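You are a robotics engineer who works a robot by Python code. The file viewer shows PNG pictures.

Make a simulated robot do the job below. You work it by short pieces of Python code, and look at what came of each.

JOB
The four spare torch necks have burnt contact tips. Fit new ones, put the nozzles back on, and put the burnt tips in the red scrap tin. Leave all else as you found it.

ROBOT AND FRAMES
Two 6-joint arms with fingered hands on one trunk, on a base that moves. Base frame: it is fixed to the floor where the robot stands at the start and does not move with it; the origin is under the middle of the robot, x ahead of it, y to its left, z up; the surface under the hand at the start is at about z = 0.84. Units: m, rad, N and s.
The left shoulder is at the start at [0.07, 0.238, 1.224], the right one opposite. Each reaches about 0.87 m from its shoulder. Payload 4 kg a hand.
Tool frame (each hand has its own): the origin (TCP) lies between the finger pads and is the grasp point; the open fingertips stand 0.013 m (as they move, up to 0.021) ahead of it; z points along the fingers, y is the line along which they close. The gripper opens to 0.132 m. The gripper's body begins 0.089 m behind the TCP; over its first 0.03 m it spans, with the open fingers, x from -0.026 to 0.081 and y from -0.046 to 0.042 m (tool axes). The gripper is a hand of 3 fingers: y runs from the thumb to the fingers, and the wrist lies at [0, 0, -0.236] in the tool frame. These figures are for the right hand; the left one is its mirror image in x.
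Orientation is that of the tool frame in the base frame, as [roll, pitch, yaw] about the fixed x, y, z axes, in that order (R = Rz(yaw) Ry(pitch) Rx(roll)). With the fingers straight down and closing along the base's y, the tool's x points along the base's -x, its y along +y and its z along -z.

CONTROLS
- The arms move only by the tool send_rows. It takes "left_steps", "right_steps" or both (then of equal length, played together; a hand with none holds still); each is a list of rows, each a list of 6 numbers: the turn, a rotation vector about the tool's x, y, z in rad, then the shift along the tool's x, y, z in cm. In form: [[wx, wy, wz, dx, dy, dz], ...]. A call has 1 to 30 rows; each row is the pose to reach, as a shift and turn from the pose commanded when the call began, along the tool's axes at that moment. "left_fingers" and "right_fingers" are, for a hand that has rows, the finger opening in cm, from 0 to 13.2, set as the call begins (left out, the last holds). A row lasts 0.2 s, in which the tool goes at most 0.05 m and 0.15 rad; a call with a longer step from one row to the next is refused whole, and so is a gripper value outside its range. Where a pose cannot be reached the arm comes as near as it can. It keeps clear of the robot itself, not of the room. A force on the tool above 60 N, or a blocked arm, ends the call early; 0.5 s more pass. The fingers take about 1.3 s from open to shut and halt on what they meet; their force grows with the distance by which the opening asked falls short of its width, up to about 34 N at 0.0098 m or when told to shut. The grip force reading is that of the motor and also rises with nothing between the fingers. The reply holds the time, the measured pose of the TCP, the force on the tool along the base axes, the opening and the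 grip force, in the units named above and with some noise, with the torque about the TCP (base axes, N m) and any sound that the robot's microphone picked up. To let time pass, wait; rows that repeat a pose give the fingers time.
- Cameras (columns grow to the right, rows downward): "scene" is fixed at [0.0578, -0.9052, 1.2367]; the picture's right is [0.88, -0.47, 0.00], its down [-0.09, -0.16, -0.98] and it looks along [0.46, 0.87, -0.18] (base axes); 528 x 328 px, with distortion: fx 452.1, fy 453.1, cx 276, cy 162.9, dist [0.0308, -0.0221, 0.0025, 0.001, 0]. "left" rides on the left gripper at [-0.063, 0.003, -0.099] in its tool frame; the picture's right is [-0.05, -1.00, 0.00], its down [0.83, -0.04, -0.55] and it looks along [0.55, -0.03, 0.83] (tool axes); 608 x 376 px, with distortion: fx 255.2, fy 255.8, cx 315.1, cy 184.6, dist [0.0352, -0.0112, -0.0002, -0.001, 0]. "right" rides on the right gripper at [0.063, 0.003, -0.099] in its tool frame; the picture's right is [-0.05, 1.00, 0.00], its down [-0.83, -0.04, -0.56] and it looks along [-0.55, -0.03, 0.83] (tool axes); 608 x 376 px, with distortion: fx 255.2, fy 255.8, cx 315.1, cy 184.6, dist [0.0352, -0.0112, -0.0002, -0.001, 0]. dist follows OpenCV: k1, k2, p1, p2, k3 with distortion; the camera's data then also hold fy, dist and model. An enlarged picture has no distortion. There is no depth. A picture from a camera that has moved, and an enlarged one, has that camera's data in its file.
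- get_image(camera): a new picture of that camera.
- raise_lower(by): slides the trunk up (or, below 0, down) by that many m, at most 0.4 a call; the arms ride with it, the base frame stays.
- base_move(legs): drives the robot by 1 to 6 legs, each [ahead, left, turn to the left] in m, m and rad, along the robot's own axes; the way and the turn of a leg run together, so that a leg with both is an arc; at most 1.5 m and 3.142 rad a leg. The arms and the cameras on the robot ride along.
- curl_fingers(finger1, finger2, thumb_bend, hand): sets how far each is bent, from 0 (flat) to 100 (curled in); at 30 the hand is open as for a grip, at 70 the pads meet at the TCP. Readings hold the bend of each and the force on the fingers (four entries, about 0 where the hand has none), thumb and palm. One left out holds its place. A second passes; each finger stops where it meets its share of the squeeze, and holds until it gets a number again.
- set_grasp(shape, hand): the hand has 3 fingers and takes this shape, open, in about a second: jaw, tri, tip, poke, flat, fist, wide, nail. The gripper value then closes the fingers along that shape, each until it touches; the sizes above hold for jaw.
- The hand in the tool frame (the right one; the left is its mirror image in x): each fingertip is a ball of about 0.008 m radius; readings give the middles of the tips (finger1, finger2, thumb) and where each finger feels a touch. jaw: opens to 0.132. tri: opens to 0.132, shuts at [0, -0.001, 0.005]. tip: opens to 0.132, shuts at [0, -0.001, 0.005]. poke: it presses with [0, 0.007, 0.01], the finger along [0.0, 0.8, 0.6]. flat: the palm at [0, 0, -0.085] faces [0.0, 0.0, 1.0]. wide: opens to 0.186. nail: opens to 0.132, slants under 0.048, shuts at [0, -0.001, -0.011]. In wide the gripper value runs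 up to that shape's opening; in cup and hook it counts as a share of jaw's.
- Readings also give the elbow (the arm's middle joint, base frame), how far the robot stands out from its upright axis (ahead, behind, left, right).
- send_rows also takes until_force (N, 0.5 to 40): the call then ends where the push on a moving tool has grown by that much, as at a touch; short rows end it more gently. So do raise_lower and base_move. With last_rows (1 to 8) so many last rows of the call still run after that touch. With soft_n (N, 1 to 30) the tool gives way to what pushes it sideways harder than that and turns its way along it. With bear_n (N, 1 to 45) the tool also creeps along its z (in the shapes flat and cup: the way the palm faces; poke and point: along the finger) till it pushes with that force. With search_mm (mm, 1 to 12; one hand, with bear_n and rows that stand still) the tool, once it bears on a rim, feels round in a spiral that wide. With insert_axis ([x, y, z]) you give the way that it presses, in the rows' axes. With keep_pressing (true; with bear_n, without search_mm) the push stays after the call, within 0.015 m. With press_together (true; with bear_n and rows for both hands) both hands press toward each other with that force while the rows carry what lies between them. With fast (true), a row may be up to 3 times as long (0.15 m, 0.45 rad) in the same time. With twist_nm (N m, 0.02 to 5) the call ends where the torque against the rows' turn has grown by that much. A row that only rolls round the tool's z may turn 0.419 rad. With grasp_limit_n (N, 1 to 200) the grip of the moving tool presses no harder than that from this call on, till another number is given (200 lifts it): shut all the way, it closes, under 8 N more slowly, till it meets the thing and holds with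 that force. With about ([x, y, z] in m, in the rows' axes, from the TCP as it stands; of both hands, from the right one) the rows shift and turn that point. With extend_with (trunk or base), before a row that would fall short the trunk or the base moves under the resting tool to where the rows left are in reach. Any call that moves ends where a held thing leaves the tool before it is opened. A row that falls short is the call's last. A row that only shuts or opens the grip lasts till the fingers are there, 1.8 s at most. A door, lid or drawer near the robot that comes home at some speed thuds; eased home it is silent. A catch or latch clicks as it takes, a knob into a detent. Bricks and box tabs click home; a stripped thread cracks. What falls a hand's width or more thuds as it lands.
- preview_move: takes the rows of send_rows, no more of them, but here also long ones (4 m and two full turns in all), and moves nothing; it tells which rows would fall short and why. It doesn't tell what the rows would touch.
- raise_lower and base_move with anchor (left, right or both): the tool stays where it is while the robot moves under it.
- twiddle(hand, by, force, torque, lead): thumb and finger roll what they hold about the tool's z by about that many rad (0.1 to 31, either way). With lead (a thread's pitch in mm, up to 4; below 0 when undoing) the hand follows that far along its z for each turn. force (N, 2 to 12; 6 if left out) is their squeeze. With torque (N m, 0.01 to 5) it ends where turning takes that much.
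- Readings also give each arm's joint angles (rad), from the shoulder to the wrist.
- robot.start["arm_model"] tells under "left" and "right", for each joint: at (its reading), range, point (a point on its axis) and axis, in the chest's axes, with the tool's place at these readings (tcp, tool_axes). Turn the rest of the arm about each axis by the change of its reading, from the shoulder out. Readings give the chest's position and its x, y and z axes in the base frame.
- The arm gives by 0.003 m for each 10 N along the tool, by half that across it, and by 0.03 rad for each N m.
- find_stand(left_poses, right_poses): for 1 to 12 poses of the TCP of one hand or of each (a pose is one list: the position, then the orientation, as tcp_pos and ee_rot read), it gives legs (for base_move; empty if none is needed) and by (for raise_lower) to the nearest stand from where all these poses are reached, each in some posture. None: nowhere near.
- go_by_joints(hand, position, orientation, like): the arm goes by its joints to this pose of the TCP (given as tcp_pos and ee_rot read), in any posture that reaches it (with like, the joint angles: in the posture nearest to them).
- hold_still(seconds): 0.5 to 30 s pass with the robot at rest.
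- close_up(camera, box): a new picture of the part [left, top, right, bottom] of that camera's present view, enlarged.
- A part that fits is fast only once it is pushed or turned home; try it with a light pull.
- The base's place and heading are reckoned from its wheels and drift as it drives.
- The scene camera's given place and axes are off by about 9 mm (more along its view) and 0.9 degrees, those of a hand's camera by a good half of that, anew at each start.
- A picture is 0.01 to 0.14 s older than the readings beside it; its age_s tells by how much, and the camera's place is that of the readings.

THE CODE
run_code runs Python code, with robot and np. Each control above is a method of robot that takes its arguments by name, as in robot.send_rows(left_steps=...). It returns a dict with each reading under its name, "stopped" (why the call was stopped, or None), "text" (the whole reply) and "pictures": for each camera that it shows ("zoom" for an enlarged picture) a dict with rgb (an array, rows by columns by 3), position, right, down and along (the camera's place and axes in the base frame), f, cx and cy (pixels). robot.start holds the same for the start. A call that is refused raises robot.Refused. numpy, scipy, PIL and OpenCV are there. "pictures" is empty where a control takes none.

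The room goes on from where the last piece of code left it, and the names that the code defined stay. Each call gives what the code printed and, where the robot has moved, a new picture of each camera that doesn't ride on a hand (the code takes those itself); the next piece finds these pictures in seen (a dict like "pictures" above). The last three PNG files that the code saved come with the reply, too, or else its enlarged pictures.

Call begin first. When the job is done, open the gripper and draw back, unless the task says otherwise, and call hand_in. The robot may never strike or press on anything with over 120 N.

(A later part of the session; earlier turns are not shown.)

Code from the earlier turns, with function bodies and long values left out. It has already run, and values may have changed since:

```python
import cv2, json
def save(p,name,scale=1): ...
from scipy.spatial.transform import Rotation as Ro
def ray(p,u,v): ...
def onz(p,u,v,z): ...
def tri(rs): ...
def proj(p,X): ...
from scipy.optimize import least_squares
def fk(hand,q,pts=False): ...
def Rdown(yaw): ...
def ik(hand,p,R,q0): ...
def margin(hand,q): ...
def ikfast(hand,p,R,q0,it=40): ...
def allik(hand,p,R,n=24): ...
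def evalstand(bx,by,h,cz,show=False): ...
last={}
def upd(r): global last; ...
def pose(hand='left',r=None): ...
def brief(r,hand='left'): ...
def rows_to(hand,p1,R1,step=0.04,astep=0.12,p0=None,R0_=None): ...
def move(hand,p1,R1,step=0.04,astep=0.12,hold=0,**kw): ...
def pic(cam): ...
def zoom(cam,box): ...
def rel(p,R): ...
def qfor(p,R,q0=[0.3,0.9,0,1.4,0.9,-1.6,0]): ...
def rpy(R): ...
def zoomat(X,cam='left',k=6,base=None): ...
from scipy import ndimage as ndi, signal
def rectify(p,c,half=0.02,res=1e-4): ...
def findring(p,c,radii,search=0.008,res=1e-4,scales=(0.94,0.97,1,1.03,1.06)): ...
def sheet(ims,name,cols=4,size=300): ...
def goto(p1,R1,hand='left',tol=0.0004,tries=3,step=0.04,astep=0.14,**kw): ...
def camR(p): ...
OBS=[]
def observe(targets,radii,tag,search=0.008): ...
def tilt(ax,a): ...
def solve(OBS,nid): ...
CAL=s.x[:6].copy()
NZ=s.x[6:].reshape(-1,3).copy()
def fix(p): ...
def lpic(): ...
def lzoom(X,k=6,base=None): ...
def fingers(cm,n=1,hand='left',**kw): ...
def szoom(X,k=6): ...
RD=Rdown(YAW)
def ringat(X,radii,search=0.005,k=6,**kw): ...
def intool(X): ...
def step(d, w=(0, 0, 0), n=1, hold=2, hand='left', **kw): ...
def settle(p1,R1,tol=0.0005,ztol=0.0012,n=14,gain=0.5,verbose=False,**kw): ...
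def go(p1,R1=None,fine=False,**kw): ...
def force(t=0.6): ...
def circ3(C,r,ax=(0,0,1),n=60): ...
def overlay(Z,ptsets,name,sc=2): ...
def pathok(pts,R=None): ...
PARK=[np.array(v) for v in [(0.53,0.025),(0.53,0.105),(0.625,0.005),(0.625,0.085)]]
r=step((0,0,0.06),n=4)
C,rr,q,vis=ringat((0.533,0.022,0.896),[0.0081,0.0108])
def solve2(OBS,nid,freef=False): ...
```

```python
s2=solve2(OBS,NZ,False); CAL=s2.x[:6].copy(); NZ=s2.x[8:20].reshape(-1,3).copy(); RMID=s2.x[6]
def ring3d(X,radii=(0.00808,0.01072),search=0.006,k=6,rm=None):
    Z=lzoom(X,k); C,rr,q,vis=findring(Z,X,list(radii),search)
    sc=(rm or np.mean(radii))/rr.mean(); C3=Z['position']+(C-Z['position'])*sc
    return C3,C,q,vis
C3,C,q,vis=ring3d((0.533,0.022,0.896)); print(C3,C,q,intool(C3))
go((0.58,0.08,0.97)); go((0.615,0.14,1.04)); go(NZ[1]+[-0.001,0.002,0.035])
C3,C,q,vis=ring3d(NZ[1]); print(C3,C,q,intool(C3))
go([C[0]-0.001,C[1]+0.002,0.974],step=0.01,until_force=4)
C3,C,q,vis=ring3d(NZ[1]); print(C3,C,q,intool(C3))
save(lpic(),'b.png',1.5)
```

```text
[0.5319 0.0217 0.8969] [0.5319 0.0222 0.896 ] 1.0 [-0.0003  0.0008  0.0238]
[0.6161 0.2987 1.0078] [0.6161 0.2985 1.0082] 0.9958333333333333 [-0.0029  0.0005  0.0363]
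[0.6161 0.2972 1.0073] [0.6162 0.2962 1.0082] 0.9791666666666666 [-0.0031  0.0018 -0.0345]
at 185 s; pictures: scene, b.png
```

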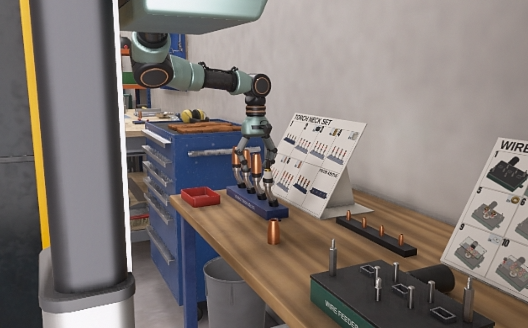

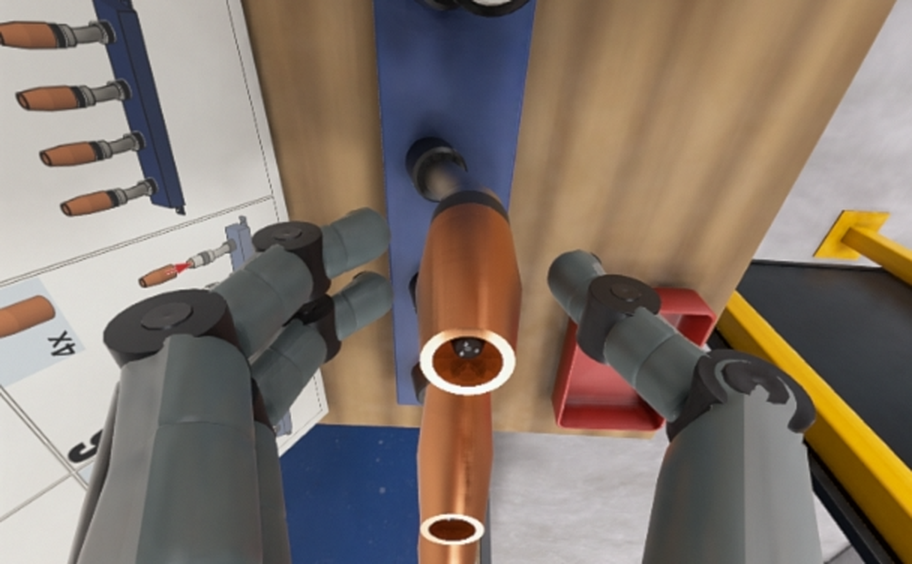

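```python
def aim(meas,G,z=None,tol=0.0006,n=14,R1=None,ztol=0.0018):
    # move until the measured point lies at G (tool x,y); z = wanted TCP height
    R1=RD if R1 is None else R1
    for k in range(n):
        X=meas(); p,R=pose(); t=R.T@(X-p); e=R@np.array([t[0]-G[0],t[1]-G[1],0]); e[2]=0 if z is None else z-p[2]
        w=Ro.from_matrix(R1@R.T).as_rotvec()
        if np.hypot(*e[:2])<tol*(1+k/10) and abs(e[2])<ztol: break
        assert np.linalg.norm(e)<0.012,('far',e)
        if k==n-1: break
        r=step(e*(0.5 if np.linalg.norm(e)<0.003 else 0.8),w*0.6 if np.linalg.norm(w)>0.006 else (0,0,0),hold=1)
        if r['stopped']: raise RuntimeError(r['stopped'])
    print('aim',k,'in tool',(t*1000).round(1),'tcp',p)
    return X
def tipcircle(r=None):
    t=np.array((r or last)['left_fingertips'])[:,:2]
    c=np.linalg.solve(2*(t[1:]-t[0]),(t[1:]**2).sum(1)-(t[0]**2).sum()); return (c*1000).round(1),round(1000*np.linalg.norm(t[0]-c),1)
def sounds(r): return [l for l in r['text'].split('\n') if not any(l.startswith(k) for k in ['time','left','right','trunk','robot x','stands','chest'])]
def nozmeas(X):
    def f():
        C3,C,q,vis=ring3d(X); assert q>0.55,q; return C3
    return f
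def pull_nozzle(i):
    aim(nozmeas(NZ[i]),(-0.0012,0.001),z=0.974)
    r=fingers(0,3,grasp_limit_n=30); F,Tq=force(0.8); print('grip',r['left_gripper_width'],tipcircle(),F,intool(nozmeas(NZ[i])()))
    z0=pose()[0][2]
    for k in range(16):
        r=step((0,0,0.002),n=1,hold=3,until_force=9); F=np.array(r['left_mean force']) if 'left_mean force' in r else np.array(r['left_ft_force']); print('  ',pose()[0],F,sounds(r))
        if F[2]<-20: raise RuntimeError('too hard')
        if pose()[0][2]>z0+0.012: break
    r=step((0,0,0.02),n=8,until_force=5); print(pose()[0],r['left_ft_force'],sounds(r))
    assert not r['stopped']
    r=step((0,0,1.05-pose()[0][2]),n=8,until_force=5); print(pose()[0],r['left_ft_force'],sounds(r))
    assert not r['stopped']
pull_nozzle(1)
save(lpic(),'b.png',1.5); save(szoom(NZ[1]),'z.png',2)
```

```text
aim 3 in tool [ -0.8   1.6 -33.7] tcp [0.6146 0.2991 0.974 ]
grip 0.024 (array([-1.3, -2. ]), np.float64(20.7)) [ 1.5  2.4 -0.1] [ 0.001   0.0022 -0.0349]
   [0.6151 0.2985 0.9724] [ 2.16  2.21 -3.3 ] []
   [0.6145 0.2986 0.9747] [ 3.04  1.09 -7.7 ] []
   [0.6144 0.2984 0.9761] [ 0.89  1.16 -8.41] []
   [0.6136 0.2985 0.9825] [-0.04  2.64 -2.02] ['heard: pop']
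   [0.6147 0.2985 0.983 ] [ 1.34  2.04 -0.81] []
   [0.6152 0.2974 0.9863] [ 1.92  2.44 -1.56] []
[0.613  0.2955 1.0048] [0.3, 0.5, -0.8] []
[0.6125 0.2986 1.0489] [0.2, 0.2, -0.9] []
at 201 s; pictures: scene, b.png, z.png
```

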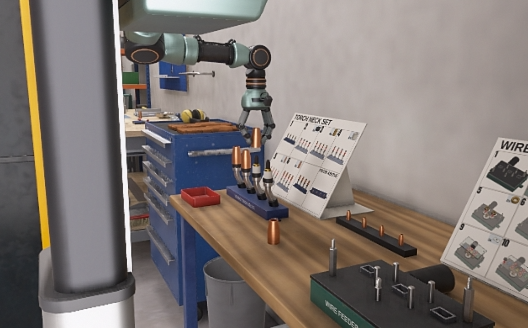

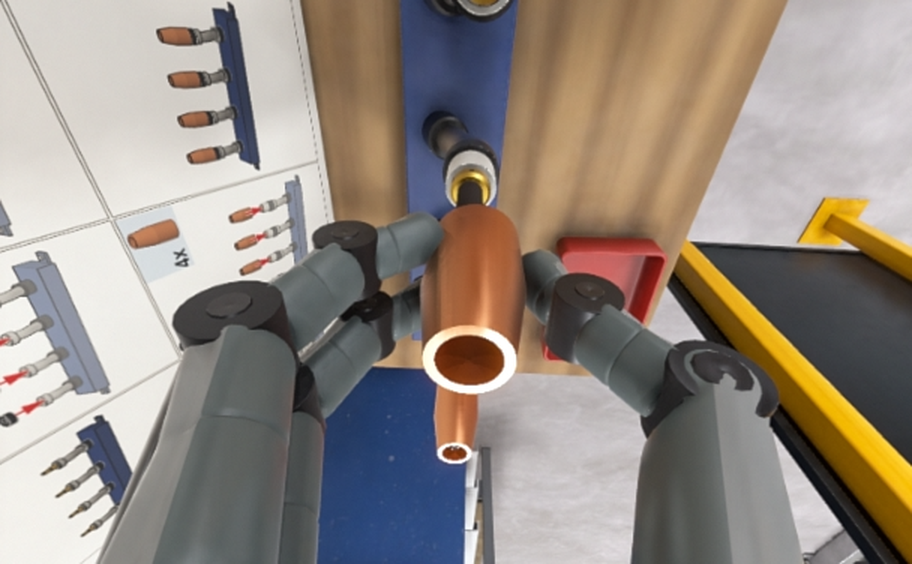

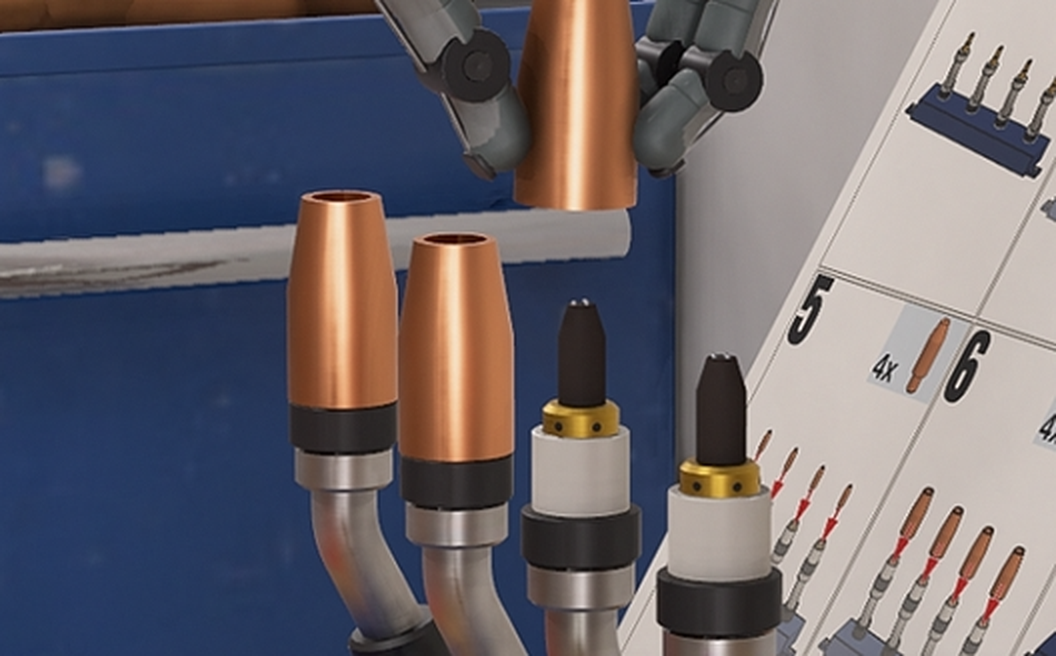

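```python
PARKED={0:np.array([0.5319,0.022,0.8965])}
def park_nozzle(i):
    go((0.615,0.14,1.045),step=0.025); go((0.61,0.12,0.98),step=0.025); go((PARK[i][0],PARK[i][1],0.95),step=0.025); go((PARK[i][0],PARK[i][1],0.88),step=0.02)
    r=step((0,0,-0.028),n=12,until_force=3.5); print('touch',pose()[0],r['stopped'] is not None); assert r['stopped']
    r=step((0,0,-0.001),grasp_limit_n=6)
    r=fingers(5.0,3); X=pose()[0].copy(); X[2]=0.8965
    r=step((0,0,0.06),n=4)
    C3,C,q,vis=ring3d(X,search=0.008); print('parked',C3,q); PARKED[i]=C3
def to_necks(p):
    go((0.60,0.10,0.97)); go((0.615,0.14,1.04)); go(p)
def pull2(i):
    to_necks(NZ[i]+[-0.001,0.0,0.035])
    C3,C,q,vis=ring3d(NZ[i]); print(C3,C,q,intool(C3))
    go([C[0]-0.001,C[1],0.974],step=0.01,until_force=4)
    pull_nozzle(i)
import inspect
def pull_nozzle(i):
    aim(nozmeas(NZ[i]),(-0.0002,0.0015),z=0.974)
    r=fingers(0,3,grasp_limit_n=30); F,Tq=force(0.8); print('grip',r['left_gripper_width'],tipcircle(),F,intool(nozmeas(NZ[i])()))
    z0=pose()[0][2]
    for k in range(16):
        r=step((0,0,0.002),n=1,hold=3,until_force=9); F=np.array(r['left_mean force']) if 'left_mean force' in r else np.array(r['left_ft_force']); print('  ',pose()[0],F,sounds(r))
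        if F[2]<-20: raise RuntimeError('too hard')
        if pose()[0][2]>z0+0.012: break
    r=step((0,0,0.02),n=8,until_force=5); print(pose()[0],r['left_ft_force'],sounds(r))
    assert not r['stopped']
    r=step((0,0,1.05-pose()[0][2]),n=8,until_force=5); print(pose()[0],r['left_ft_force'],sounds(r))
    assert not r['stopped']
park_nozzle(1)
pull2(2)
save(lpic(),'b.png',1.5); save(szoom(NZ[1]),'z.png',2)
```

```text
touch [0.5287 0.1066 0.8599] True
parked [0.5276 0.1018 0.8955] 1.0
[0.6158 0.3776 1.0084] [0.6158 0.3777 1.0082] 0.9958333333333333 [-0.001  -0.0003  0.0371]
aim 4 in tool [ -0.4   1.3 -34.8] tcp [0.6144 0.3773 0.9728]
grip 0.0229 (array([1.6, 1.8]), np.float64(20.4)) [-0.6 -2.1 -0.4] [ 0.0015  0.0042 -0.035 ]
   [0.6141 0.3769 0.9726] [-1.44 -2.86 -3.26] []
   [0.6143 0.3768 0.9729] [-1.33 -1.52 -7.16] []
   [0.6143 0.3765 0.9744] [ -1.25  -1.69 -10.59] []
   [0.6149 0.3772 0.982 ] [-0.22 -1.17 -0.78] ['heard: pop']
   [0.6137 0.3761 0.9835] [ 0.13  0.13 -0.94] []
   [0.6146 0.3776 0.9864] [-0.36 -0.07 -0.81] []
[0.6135 0.3767 1.0059] [0.3, 0.6, -1.0] []
[0.6137 0.3767 1.0488] [0.5, 0.5, -0.9] []
at 240 s; pictures: scene, b.png, z.png
```

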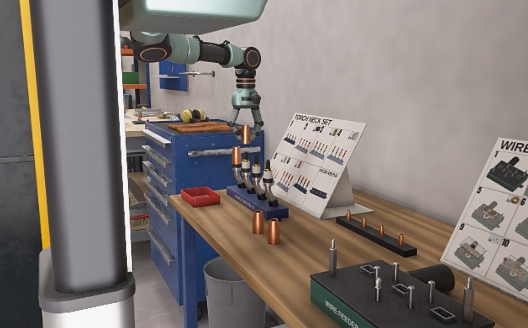

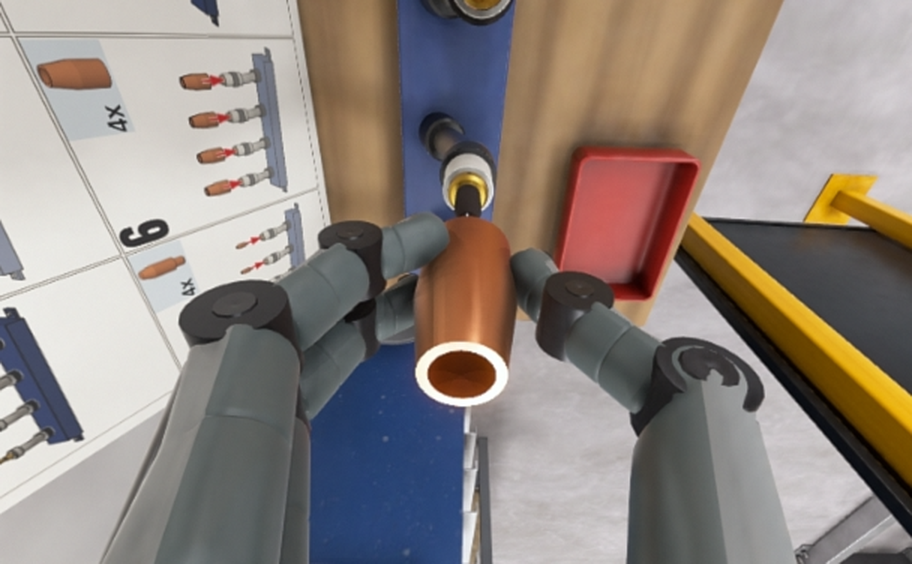

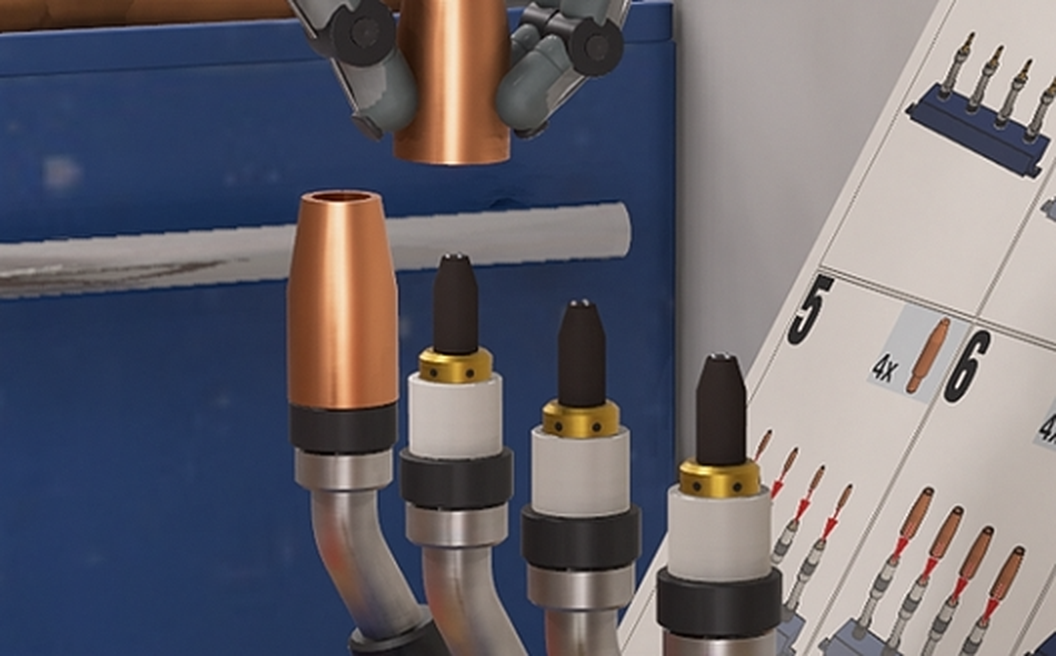

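```python
park_nozzle(2)
pull2(3)
park_nozzle(3)
save(lpic(),'b.png',1.5); save(szoom(NZ[1]),'z.png',2)
```

```text
touch [0.6243 0.0058 0.8596] True
parked [0.6277 0.0088 0.8962] 1.0
[0.6167 0.4577 1.0079] [0.6168 0.4575 1.0083] 1.0 [ 0.0012 -0.0037  0.0345]
aim 3 in tool [  0.1   1.3 -34.5] tcp [0.6159 0.4574 0.9729]
grip 0.0218 (array([-0.4,  0.2]), np.float64(20.9)) [-0.1 -0.4 -0.7] [ 0.0002  0.003  -0.0349]
   [0.6157 0.4573 0.9728] [-0.71 -1.08 -2.25] []
   [0.6157 0.4575 0.9731] [-1.33 -1.64 -6.79] []
   [0.6156 0.4582 0.976 ] [ 0.92 -1.49 -9.71] []
   [0.6154 0.4572 0.9832] [-0.06 -0.55 -2.18] ['heard: pop']
   [0.615  0.4585 0.9825] [ 0.33  0.62 -0.62] []
   [0.6148 0.4582 0.9862] [ 0.19  0.06 -1.08] []
[0.6151 0.4588 1.0056] [-0.6, -0.5, -1.0] []
[0.6167 0.4572 1.0486] [0.2, 0.4, -1.3] []
touch [0.6237 0.0882 0.8604] True
parked [0.6263 0.0889 0.8956] 1.0
at 293 s; pictures: scene, b.png, z.png
```

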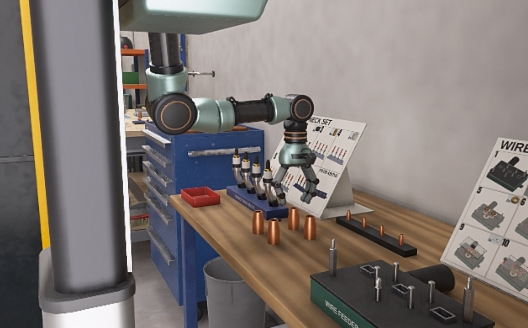

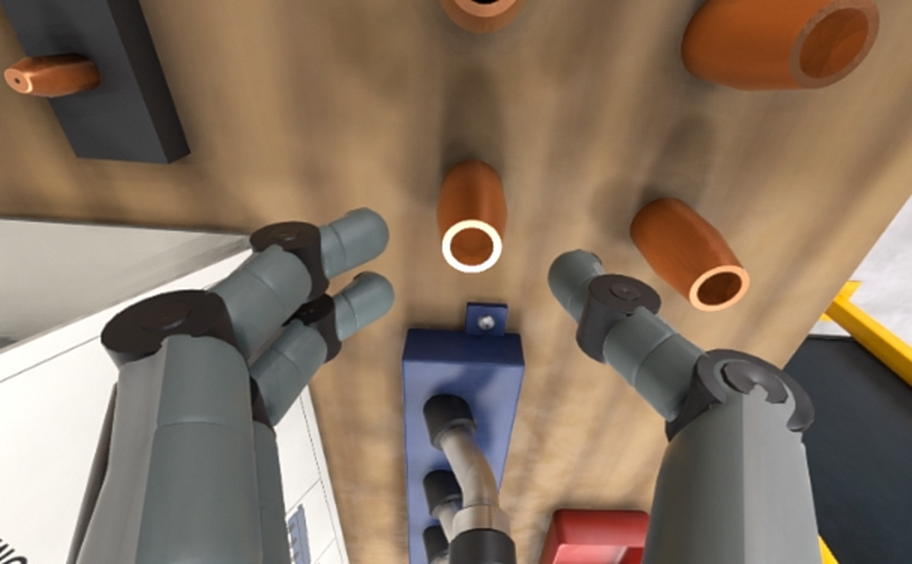

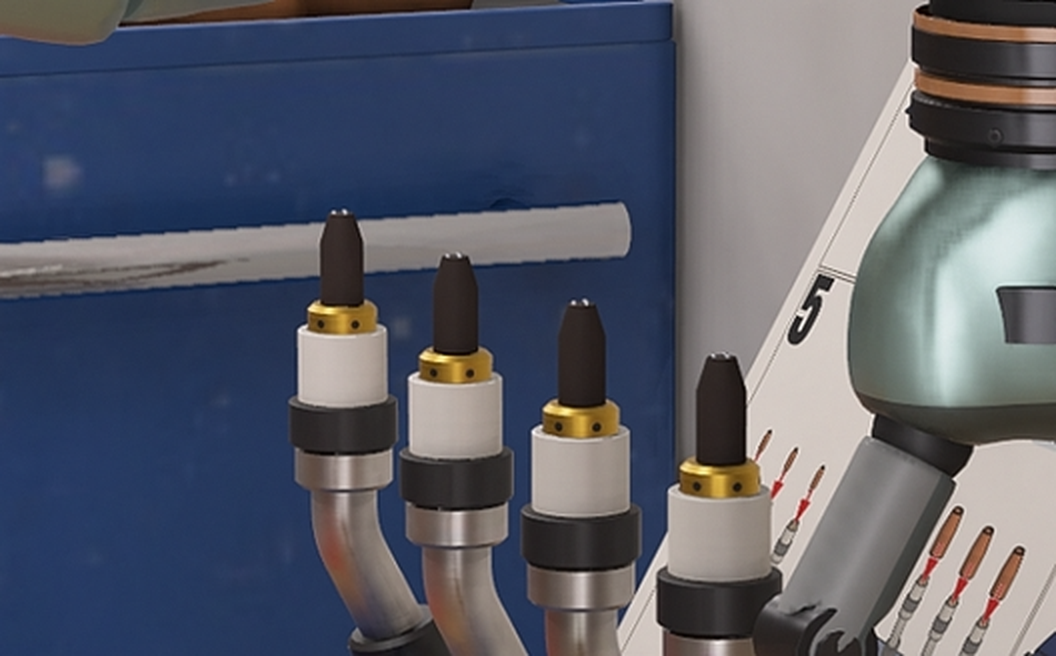

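```python
SCN0=szoom(NZ[1])
go((0.66,0.05,0.95)); go((0.76,-0.03,0.925))
B=lpic(); save(B,'b.png',2)
TP=np.array([[0.771,0.045,0.878],[0.771,-0.022,0.878],[0.771,-0.089,0.878],[0.771,-0.157,0.878]])
ims=[]
for X in TP[:3]:
    Z=lzoom(X-[0,0,0.008],k=4,base=B); ims.append(Z['rgb'])
sheet(ims,'s.png',2,700)
```

```text
at 297 s; pictures: scene, b.png, s.png
```

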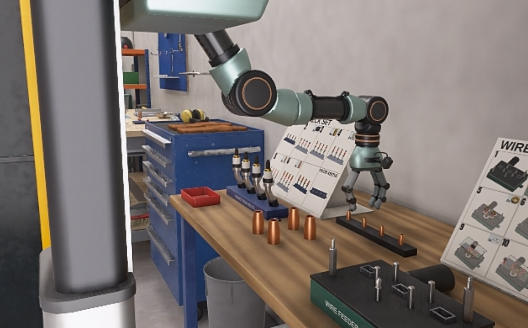

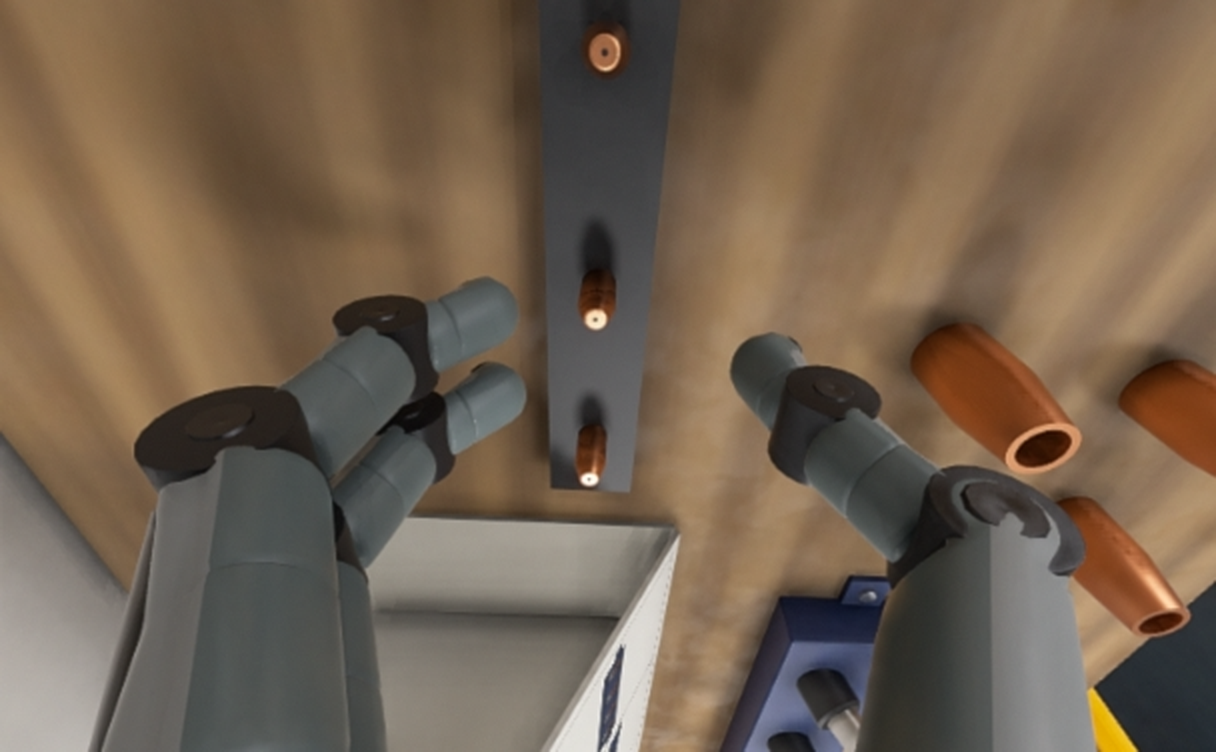

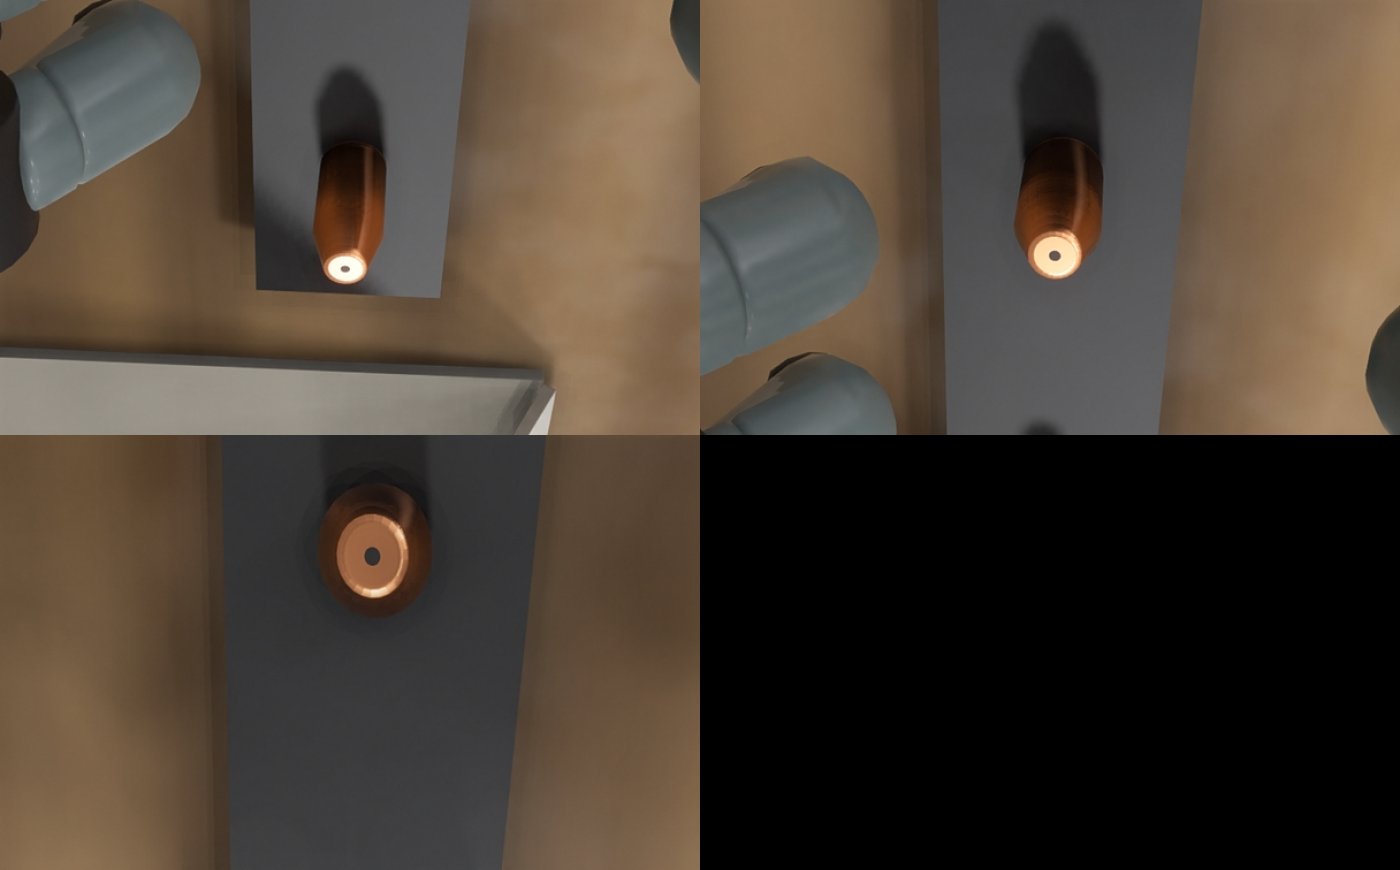

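```python
def dotray(X,search=0.006,radii=(0.0008,0.0029),k=6):
    Z=lzoom(X,k); C,rr,q,vis=findring(Z,X,list(radii),search,res=5e-5,scales=(0.85,0.92,1,1.08,1.16)); d=C-Z['position']
    return (Z['position'],d/np.linalg.norm(d)),C,rr,q,vis
TP=np.array([[0.771,0.047,0.876],[0.770,-0.021,0.876],[0.769,-0.089,0.876],[0.768,-0.157,0.876]])
rays={i:[] for i in range(4)}; ims=[]
for p in [(0.76,-0.03,0.925),(0.765,-0.125,0.925),(0.765,-0.15,0.905),(0.765,-0.06,0.905),(0.765,0.04,0.905),(0.765,0.07,0.93)]:
    go(p); B=lpic()
    for i,X in enumerate(TP):
        u,v=proj(B,X)
        if not(20<v<330): continue
        rr_,C,rr,q,vis=dotray(X); print(p,i,C,(rr*1000).round(2),round(q,2)); ims.append(vis)
        if q>0.6: rays[i].append(rr_)
for i in range(4):
    if len(rays[i])>1: print(i,tri(rays[i]))
sheet(ims,'s.png',6,200)
```

```text
(0.76, -0.03, 0.925) 0 [0.7722 0.051  0.876 ] [0.76 2.96] 0.8
(0.76, -0.03, 0.925) 1 [ 0.7709 -0.0192  0.876 ] [0.79 2.89] 0.84
(0.76, -0.03, 0.925) 2 [ 0.7695 -0.0895  0.876 ] [0.81 2.89] 0.83
t=298.5 left p [ 0.7632 -0.1127  0.9268] rpy [3.141 0.001 1.573] F [0.5, 0.4, -0.2] T [0.01, -0.01, -0.01] w 0.05 g 0.2 stop: None
   >> left hand out of reach, approached as far as the arm can: row 3 (row 3: the arm would meet the robot's body; short by 0.009 m and 0.0 rad) | left joints allow a turn about the tool's z of: [3.142, -2.793]
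Traceback (most recent call last):
  File "code40", line 8, in <module>
    go(p); B=lpic()
    ~~^^^
  File "code26", line 19, in go
    if e>0.008: brief(r); raise RuntimeError('fell short %.4f'%e)
                          ^^^^^^^^^^^^^^^^^^^^^^^^^^^^^^^^^^^^^^^
RuntimeError: fell short 0.0126
at 298 s; pictures: scene, 475_zoom.png, 477_zoom.png, 479_zoom.png
```

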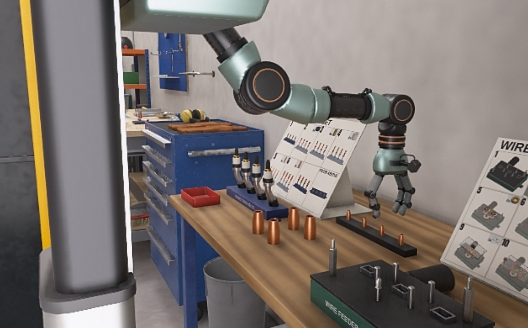

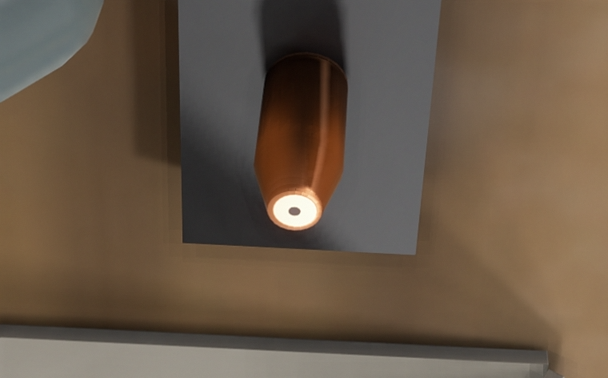

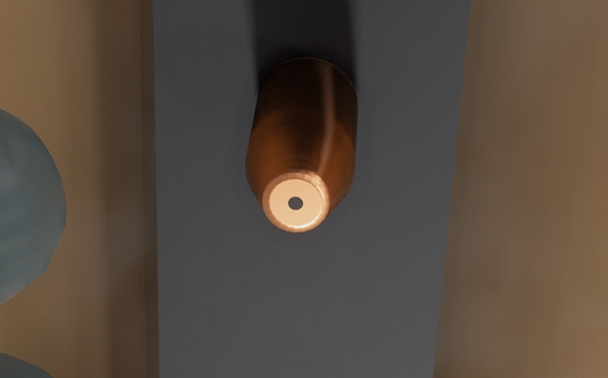

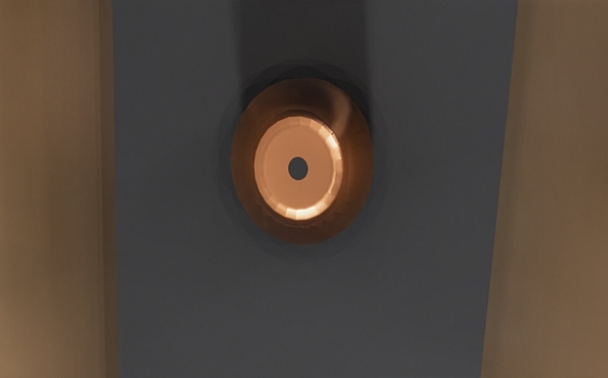

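```python
def look_tips():
    B=lpic()
    for i,X in enumerate(TP):
        u,v=proj(B,X)
        if not(20<v<330): continue
        rr_,C,rr,q,vis=dotray(X); print(pose()[0],i,C,(rr*1000).round(2),round(q,2)); ims.append(vis)
        if q>0.6: rays[i].append(rr_)
look_tips()
r=goto(np.array((0.765,-0.06,0.925)),RD,tries=1); print(pose()[0])
for p in [(0.765,-0.06,0.905),(0.765,0.04,0.905),(0.765,0.06,0.93)]:
    go(p); look_tips()
for i in range(4):
    if len(rays[i])>1: print(i,tri(rays[i]))
sheet(ims,'s.png',6,200)
for p in [(0.768,-0.16,0.868),(0.768,-0.16,0.9),(0.768,-0.09,0.9)]:
    print(robot.preview_move(left_steps=rows_to('left',p,RD))['text'].split('\n')[0])
```

```text
[ 0.7632 -0.1127  0.9268] 0 [0.773  0.0518 0.876 ] [0.74 2.83] 0.53
[ 0.7632 -0.1127  0.9268] 1 [ 0.7716 -0.0178  0.876 ] [0.75 2.93] 0.78
[ 0.7632 -0.1127  0.9268] 2 [ 0.7702 -0.0874  0.876 ] [0.77 2.87] 0.88
[ 0.7632 -0.1127  0.9268] 3 [ 0.7688 -0.157   0.876 ] [0.79 2.83] 0.85
[ 0.7648 -0.0599  0.9254]
[ 0.7649 -0.061   0.9052] 0 [0.7719 0.0513 0.876 ] [0.75 2.94] 0.59
[ 0.7649 -0.061   0.9052] 1 [ 0.7706 -0.0187  0.876 ] [0.77 2.94] 0.81
[ 0.7649 -0.061   0.9052] 2 [ 0.7693 -0.0888  0.876 ] [0.8  2.83] 0.78
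[0.7679 0.0417 0.9061] 0 [0.7718 0.0469 0.876 ] [0.79 2.88] 0.88
[0.7679 0.0417 0.9061] 1 [ 0.7704 -0.0231  0.876 ] [0.8  2.86] 0.85
[0.7662 0.0599 0.93  ] 0 [0.7712 0.0466 0.876 ] [0.78 2.83] 0.73
0 (array([0.7716, 0.0436, 0.8831]), [0.0003, 0.0007, 0.0006])
1 (array([ 0.7708, -0.0228,  0.881 ]), [0.0009, 0.0008, 0.0002, 0.0005])
2 (array([ 0.7696, -0.0898,  0.8796]), [0.0002, 0.0005, 0.0003])
every row is in reach
left hand would fall short: row 6 (row 6: the arm would meet the robot's body; short by 0.031 m and 0.0 rad; no clear posture reaches the last pose from here; it does with the base 0.0 m ahead and -0.1 to the left and the trunk moved by -0.15; it does with the tool turned by [-0.367, -0.367, 0.0] rad about the base axes; with extend_with the robot looks for a place from which the rows are in reach)
every row is in reach
at 303 s; pictures: scene, s.png
```

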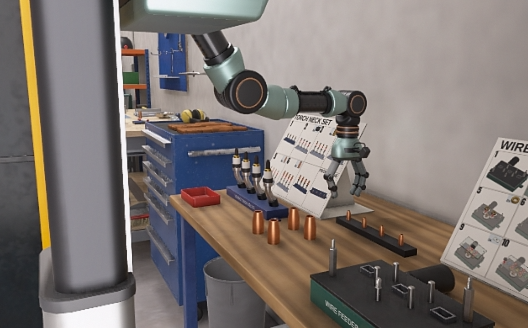

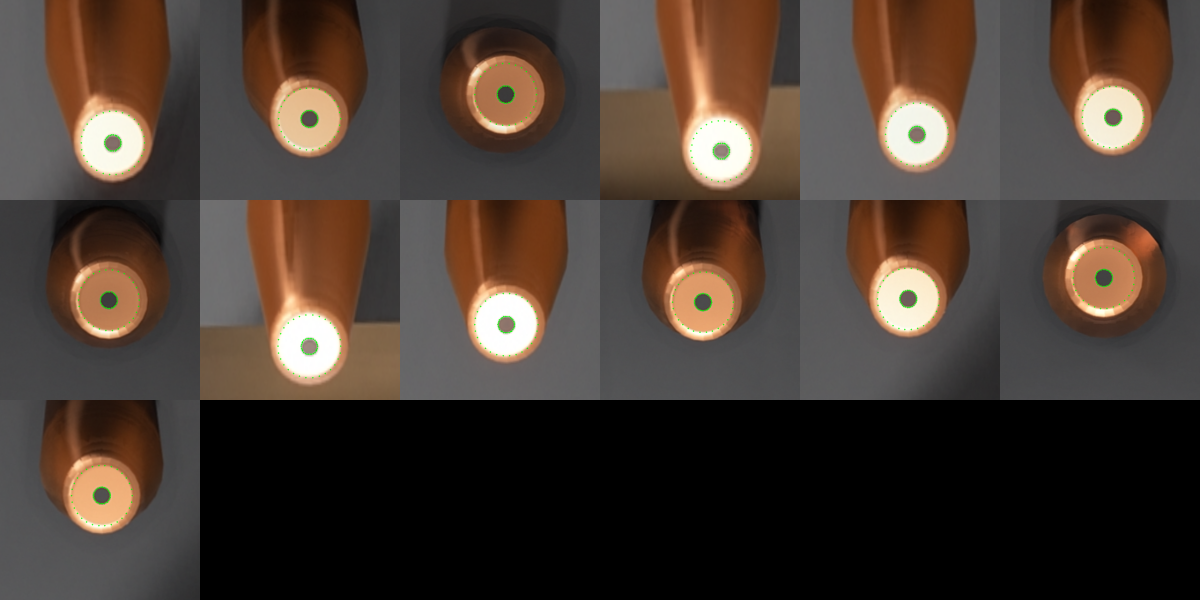

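```python
TP=np.array([[0.7716,0.0445,0.881],[0.7705,-0.023,0.881],[0.7694,-0.0905,0.881],[0.7683,-0.158,0.881]])
go((0.68,0.05,0.96)); 
r=upd(robot.set_grasp(shape='tip',hand='left')); r=fingers(3.0,2)
to_necks(NZ[0]+[0,0,0.035])
X=NZ[0].copy(); X[2]=0.975
Z=lzoom(X+[0,0,0.008],k=5); overlay(Z,[circ3([X[0],X[1],0.969],0.0124),circ3([X[0],X[1],0.976],0.006),circ3([X[0],X[1],1.002],0.0035)],'o.png')
X=NZ[1].copy(); X[2]=0.975
Z=lzoom(X+[0,0,0.008],k=6); overlay(Z,[],'o2.png')
```

```text
at 312 s; pictures: scene, o.png, o2.png
```

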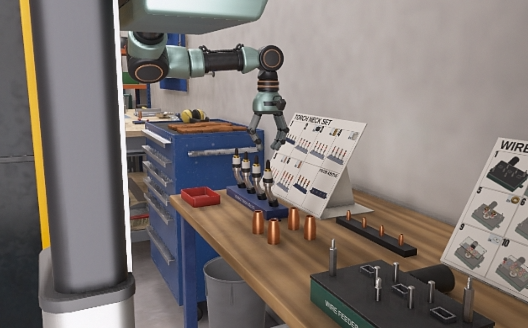

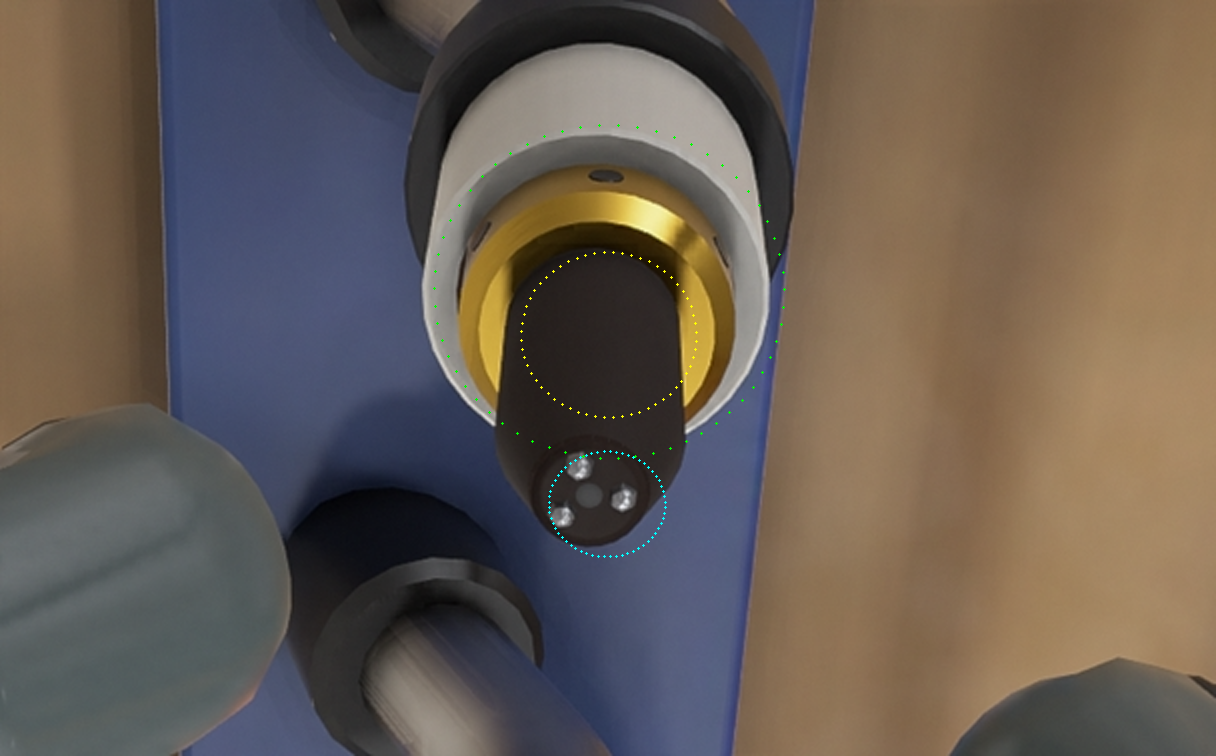

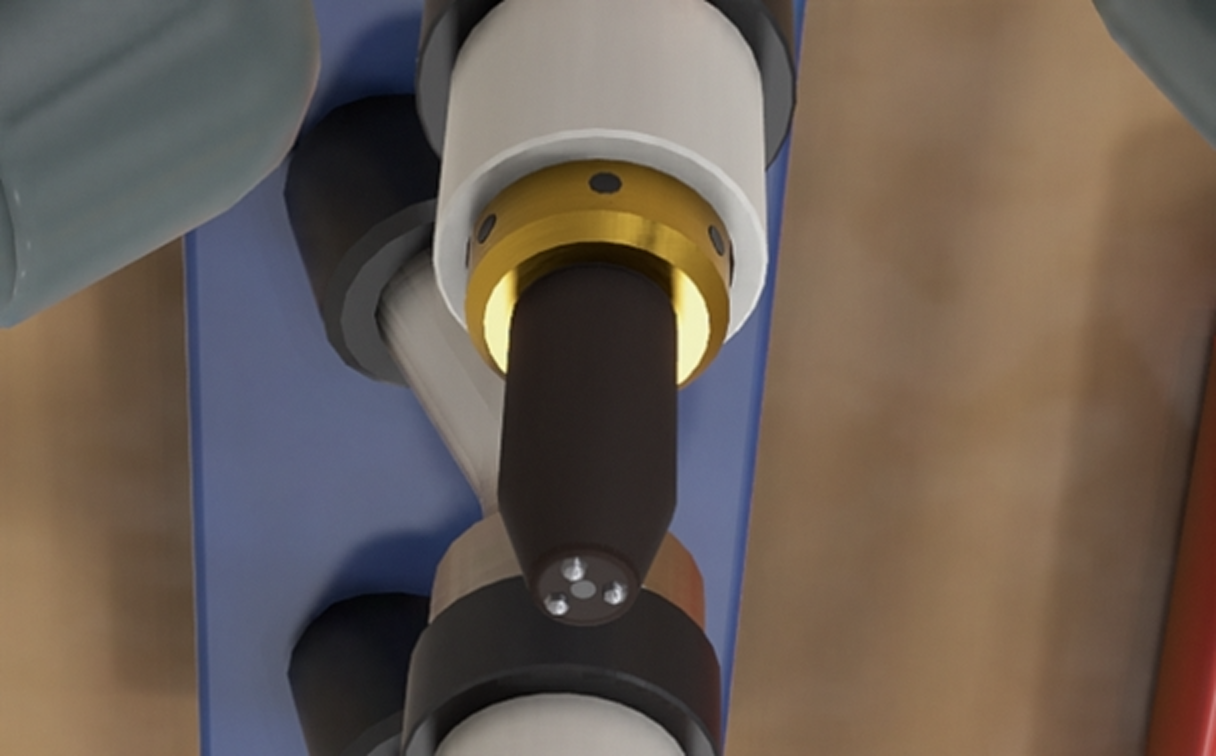

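```python
def spatter(X,half=0.008):
    Z=lzoom(X); im,n,res=rectify(Z,X,half,5e-5); g=im.min(-1)
    s1=ndi.gaussian_filter(g,7)-ndi.gaussian_filter(g,18); dark=ndi.median_filter(cv2.resize(im.max(-1),None,fx=.25,fy=.25),13); dark=cv2.resize(dark,g.shape[::-1])
    s1=s1*(dark<110)
    mx=(s1==ndi.maximum_filter(s1,25))&(s1>6); P=np.argwhere(mx); P=P[np.argsort(-s1[mx])][:9]
    best=None
    import itertools
    for c in itertools.combinations(range(len(P)),3):
        Q=P[list(c)][:,::-1].astype(float); d=np.array([np.linalg.norm(Q[a]-Q[b]) for a,b in((0,1),(1,2),(0,2))])*res
        err=np.abs(d-0.0036).max()
        if best is None or err<best[0]: best=(err,Q)
    if best is None or best[0]>0.0008: return None,None,im.astype(np.uint8)
    Q=best[1]; c=Q.mean(0); ang=np.angle(np.mean(np.exp(3j*np.arctan2(*(Q-c).T[::-1]))))/3
    vis=im.astype(np.uint8).copy()
    for a in Q: cv2.circle(vis,tuple(map(int,a)),3,(0,255,0),-1)
    return np.array([X[0]+(c[0]-n)*res,X[1]+(c[1]-n)*res,X[2]]),np.degrees(ang),vis
ZT=1.0025; ZSH=ZT-0.0262
BT=[np.array([x[0],x[1],ZT]) for x in NZ]
C,a,vis=spatter(BT[0]); print(C,a,intool(C)); o1=(lpic()['position'],C)
go([C[0]-0.0035,C[1],0.9935],step=0.008,until_force=4)
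C,a,vis=spatter(BT[0]); print(C,a,intool(C)); o2=(lpic()['position'],C)
print(tri([(o[0],(o[1]-o[0])/np.linalg.norm(o[1]-o[0])) for o in (o1,o2)]))
def burntmeas(i,z=None):
    def f():
        X=BT[i].copy()
        if z is not None: X[2]=z
        C,a,vis=spatter(X); assert C is not None; return C
    return f
aim(burntmeas(0),(0.0,0.0035),z=0.9935,ztol=0.001)
r=fingers(0,3,grasp_limit_n=10); brief(r); print(r['left_fingertips'],r['left_finger forces'],tipcircle(),force(0.8))
C,a,vis=spatter(BT[0]); print(C,a,None if C is None else intool(C))
save(lzoom(BT[0]-[0,0,0.012],k=4),'b.png',2); save(szoom(NZ[0]-[0,0,0.015]),'z.png',2)
```

```text
[0.6141 0.218  1.0025] 49.34497564822536 [-0.0003  0.0035  0.0421]
[0.6147 0.219  1.0025] 48.889797354122024 [ 0.002   0.0019 -0.0119]
(array([0.6145, 0.2165, 1.0056]), [0.0003, 0.0003])
aim 4 in tool [ 0.8  3.5 -8.6] tcp [0.6116 0.2175 0.9939]
t=319.6 left p [0.6096 0.2185 0.9936] rpy [3.138 0.004 1.573] F [-1.8, 0.4, -0.6] T [0.0, -0.03, 0.01] w 0.0015 g 7.2 stop: None
   >> left joints allow a turn about the tool's z of: [2.967, -2.793]
[[-0.0122, 0.0091, 0.0043], [0.0117, 0.0049, 0.0046], [0.0, -0.0096, 0.004]] [2.7, 2.4, 0.1, 0.1, 5.5, 0.1] (array([-0.9,  3.1]), np.float64(12.8)) (array([-3. , -0.7, -0.2]), array([-0.05,  0.01,  0.02]))
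[0.6181 0.2188 1.0025] 43.59519705524198 [ 0.0005  0.0086 -0.009 ]
at 320 s; pictures: scene, b.png, z.png
```

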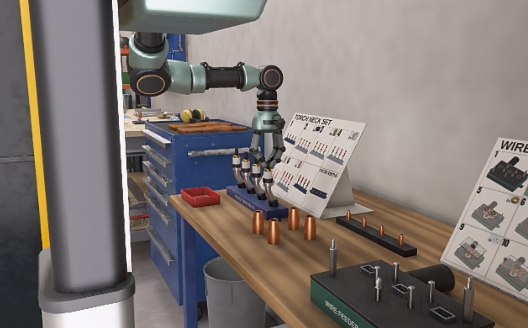

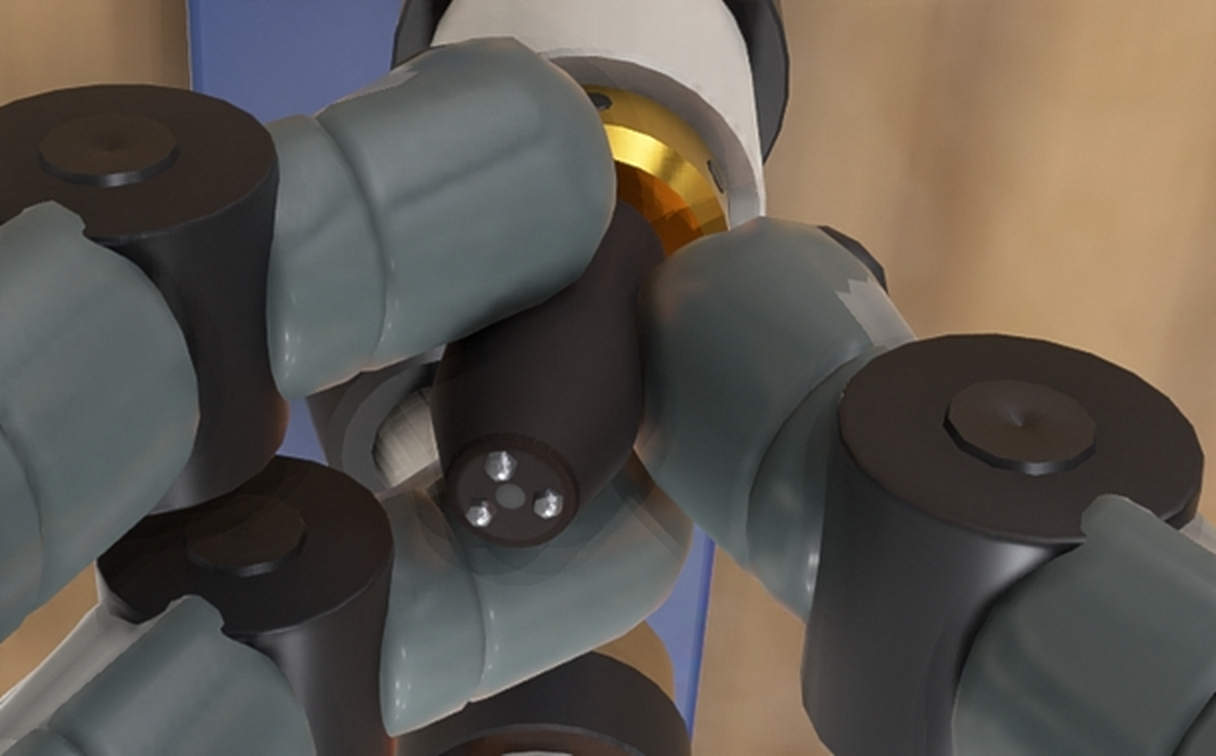

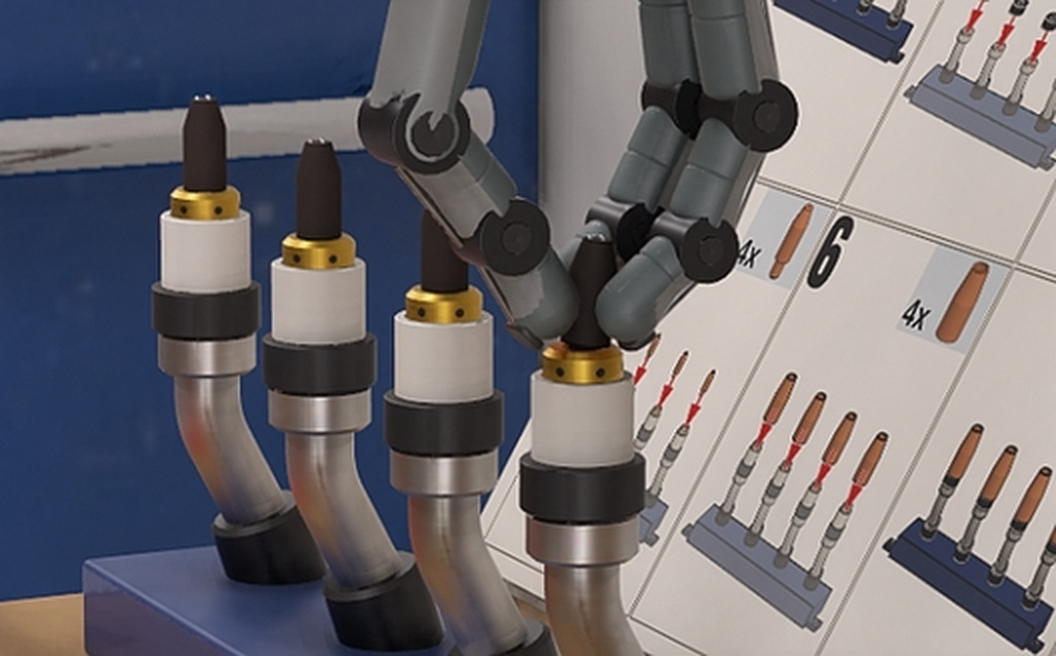

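```python
r=step((0.0015,0,0),hold=3); print(pose()[0],force(0.8))
C,a,vis=spatter(BT[0]); print(C,a,None if C is None else intool(C))
z0=pose()[0][2]
for k in range(6):
    r=step((0,0,0.0015),n=1,hold=3,until_force=6); F=np.array(r['left_mean force']); print('  ',pose()[0],F,r['left_gripper_width'],r['left_grip_force'],sounds(r))
    if F[2]<-6.5 or pose()[0][2]>z0+0.004: break
print(r['left_fingertips'],r['left_finger forces'])
save(lzoom(BT[0]-[0,0,0.012],k=4),'b.png',2); save(szoom(NZ[0]-[0,0,0.015]),'z.png',2)
```

```text
[0.6098 0.219  0.9936] (array([-6.3, -1. , -0.8]), array([-0.02,  0.01, -0.03]))
[0.6178 0.2207 1.0025] 40.78014918597391 [ 0.0016  0.008  -0.0089]
   [0.6116 0.2183 0.9951] [-5.83 -0.61 -2.96] 0.0007 9.4 []
   [0.6117 0.2184 0.9956] [-5.29 -1.22 -5.52] 0.0002 9.6 []
   [0.6111 0.219  0.9954] [-5.09 -1.35 -5.9 ] 0.0002 10.0 []
   [0.6124 0.2184 0.9992] [-1.58 -0.56 -0.52] 0.0006 6.5 []
[[-0.0115, 0.0091, 0.0047], [0.0123, 0.0014, 0.0029], [0.0005, -0.0084, 0.0037]] [5.9, 3.8, 0.0, 0.1, 5.3, 0.0]
at 326 s; pictures: scene, b.png, z.png
```

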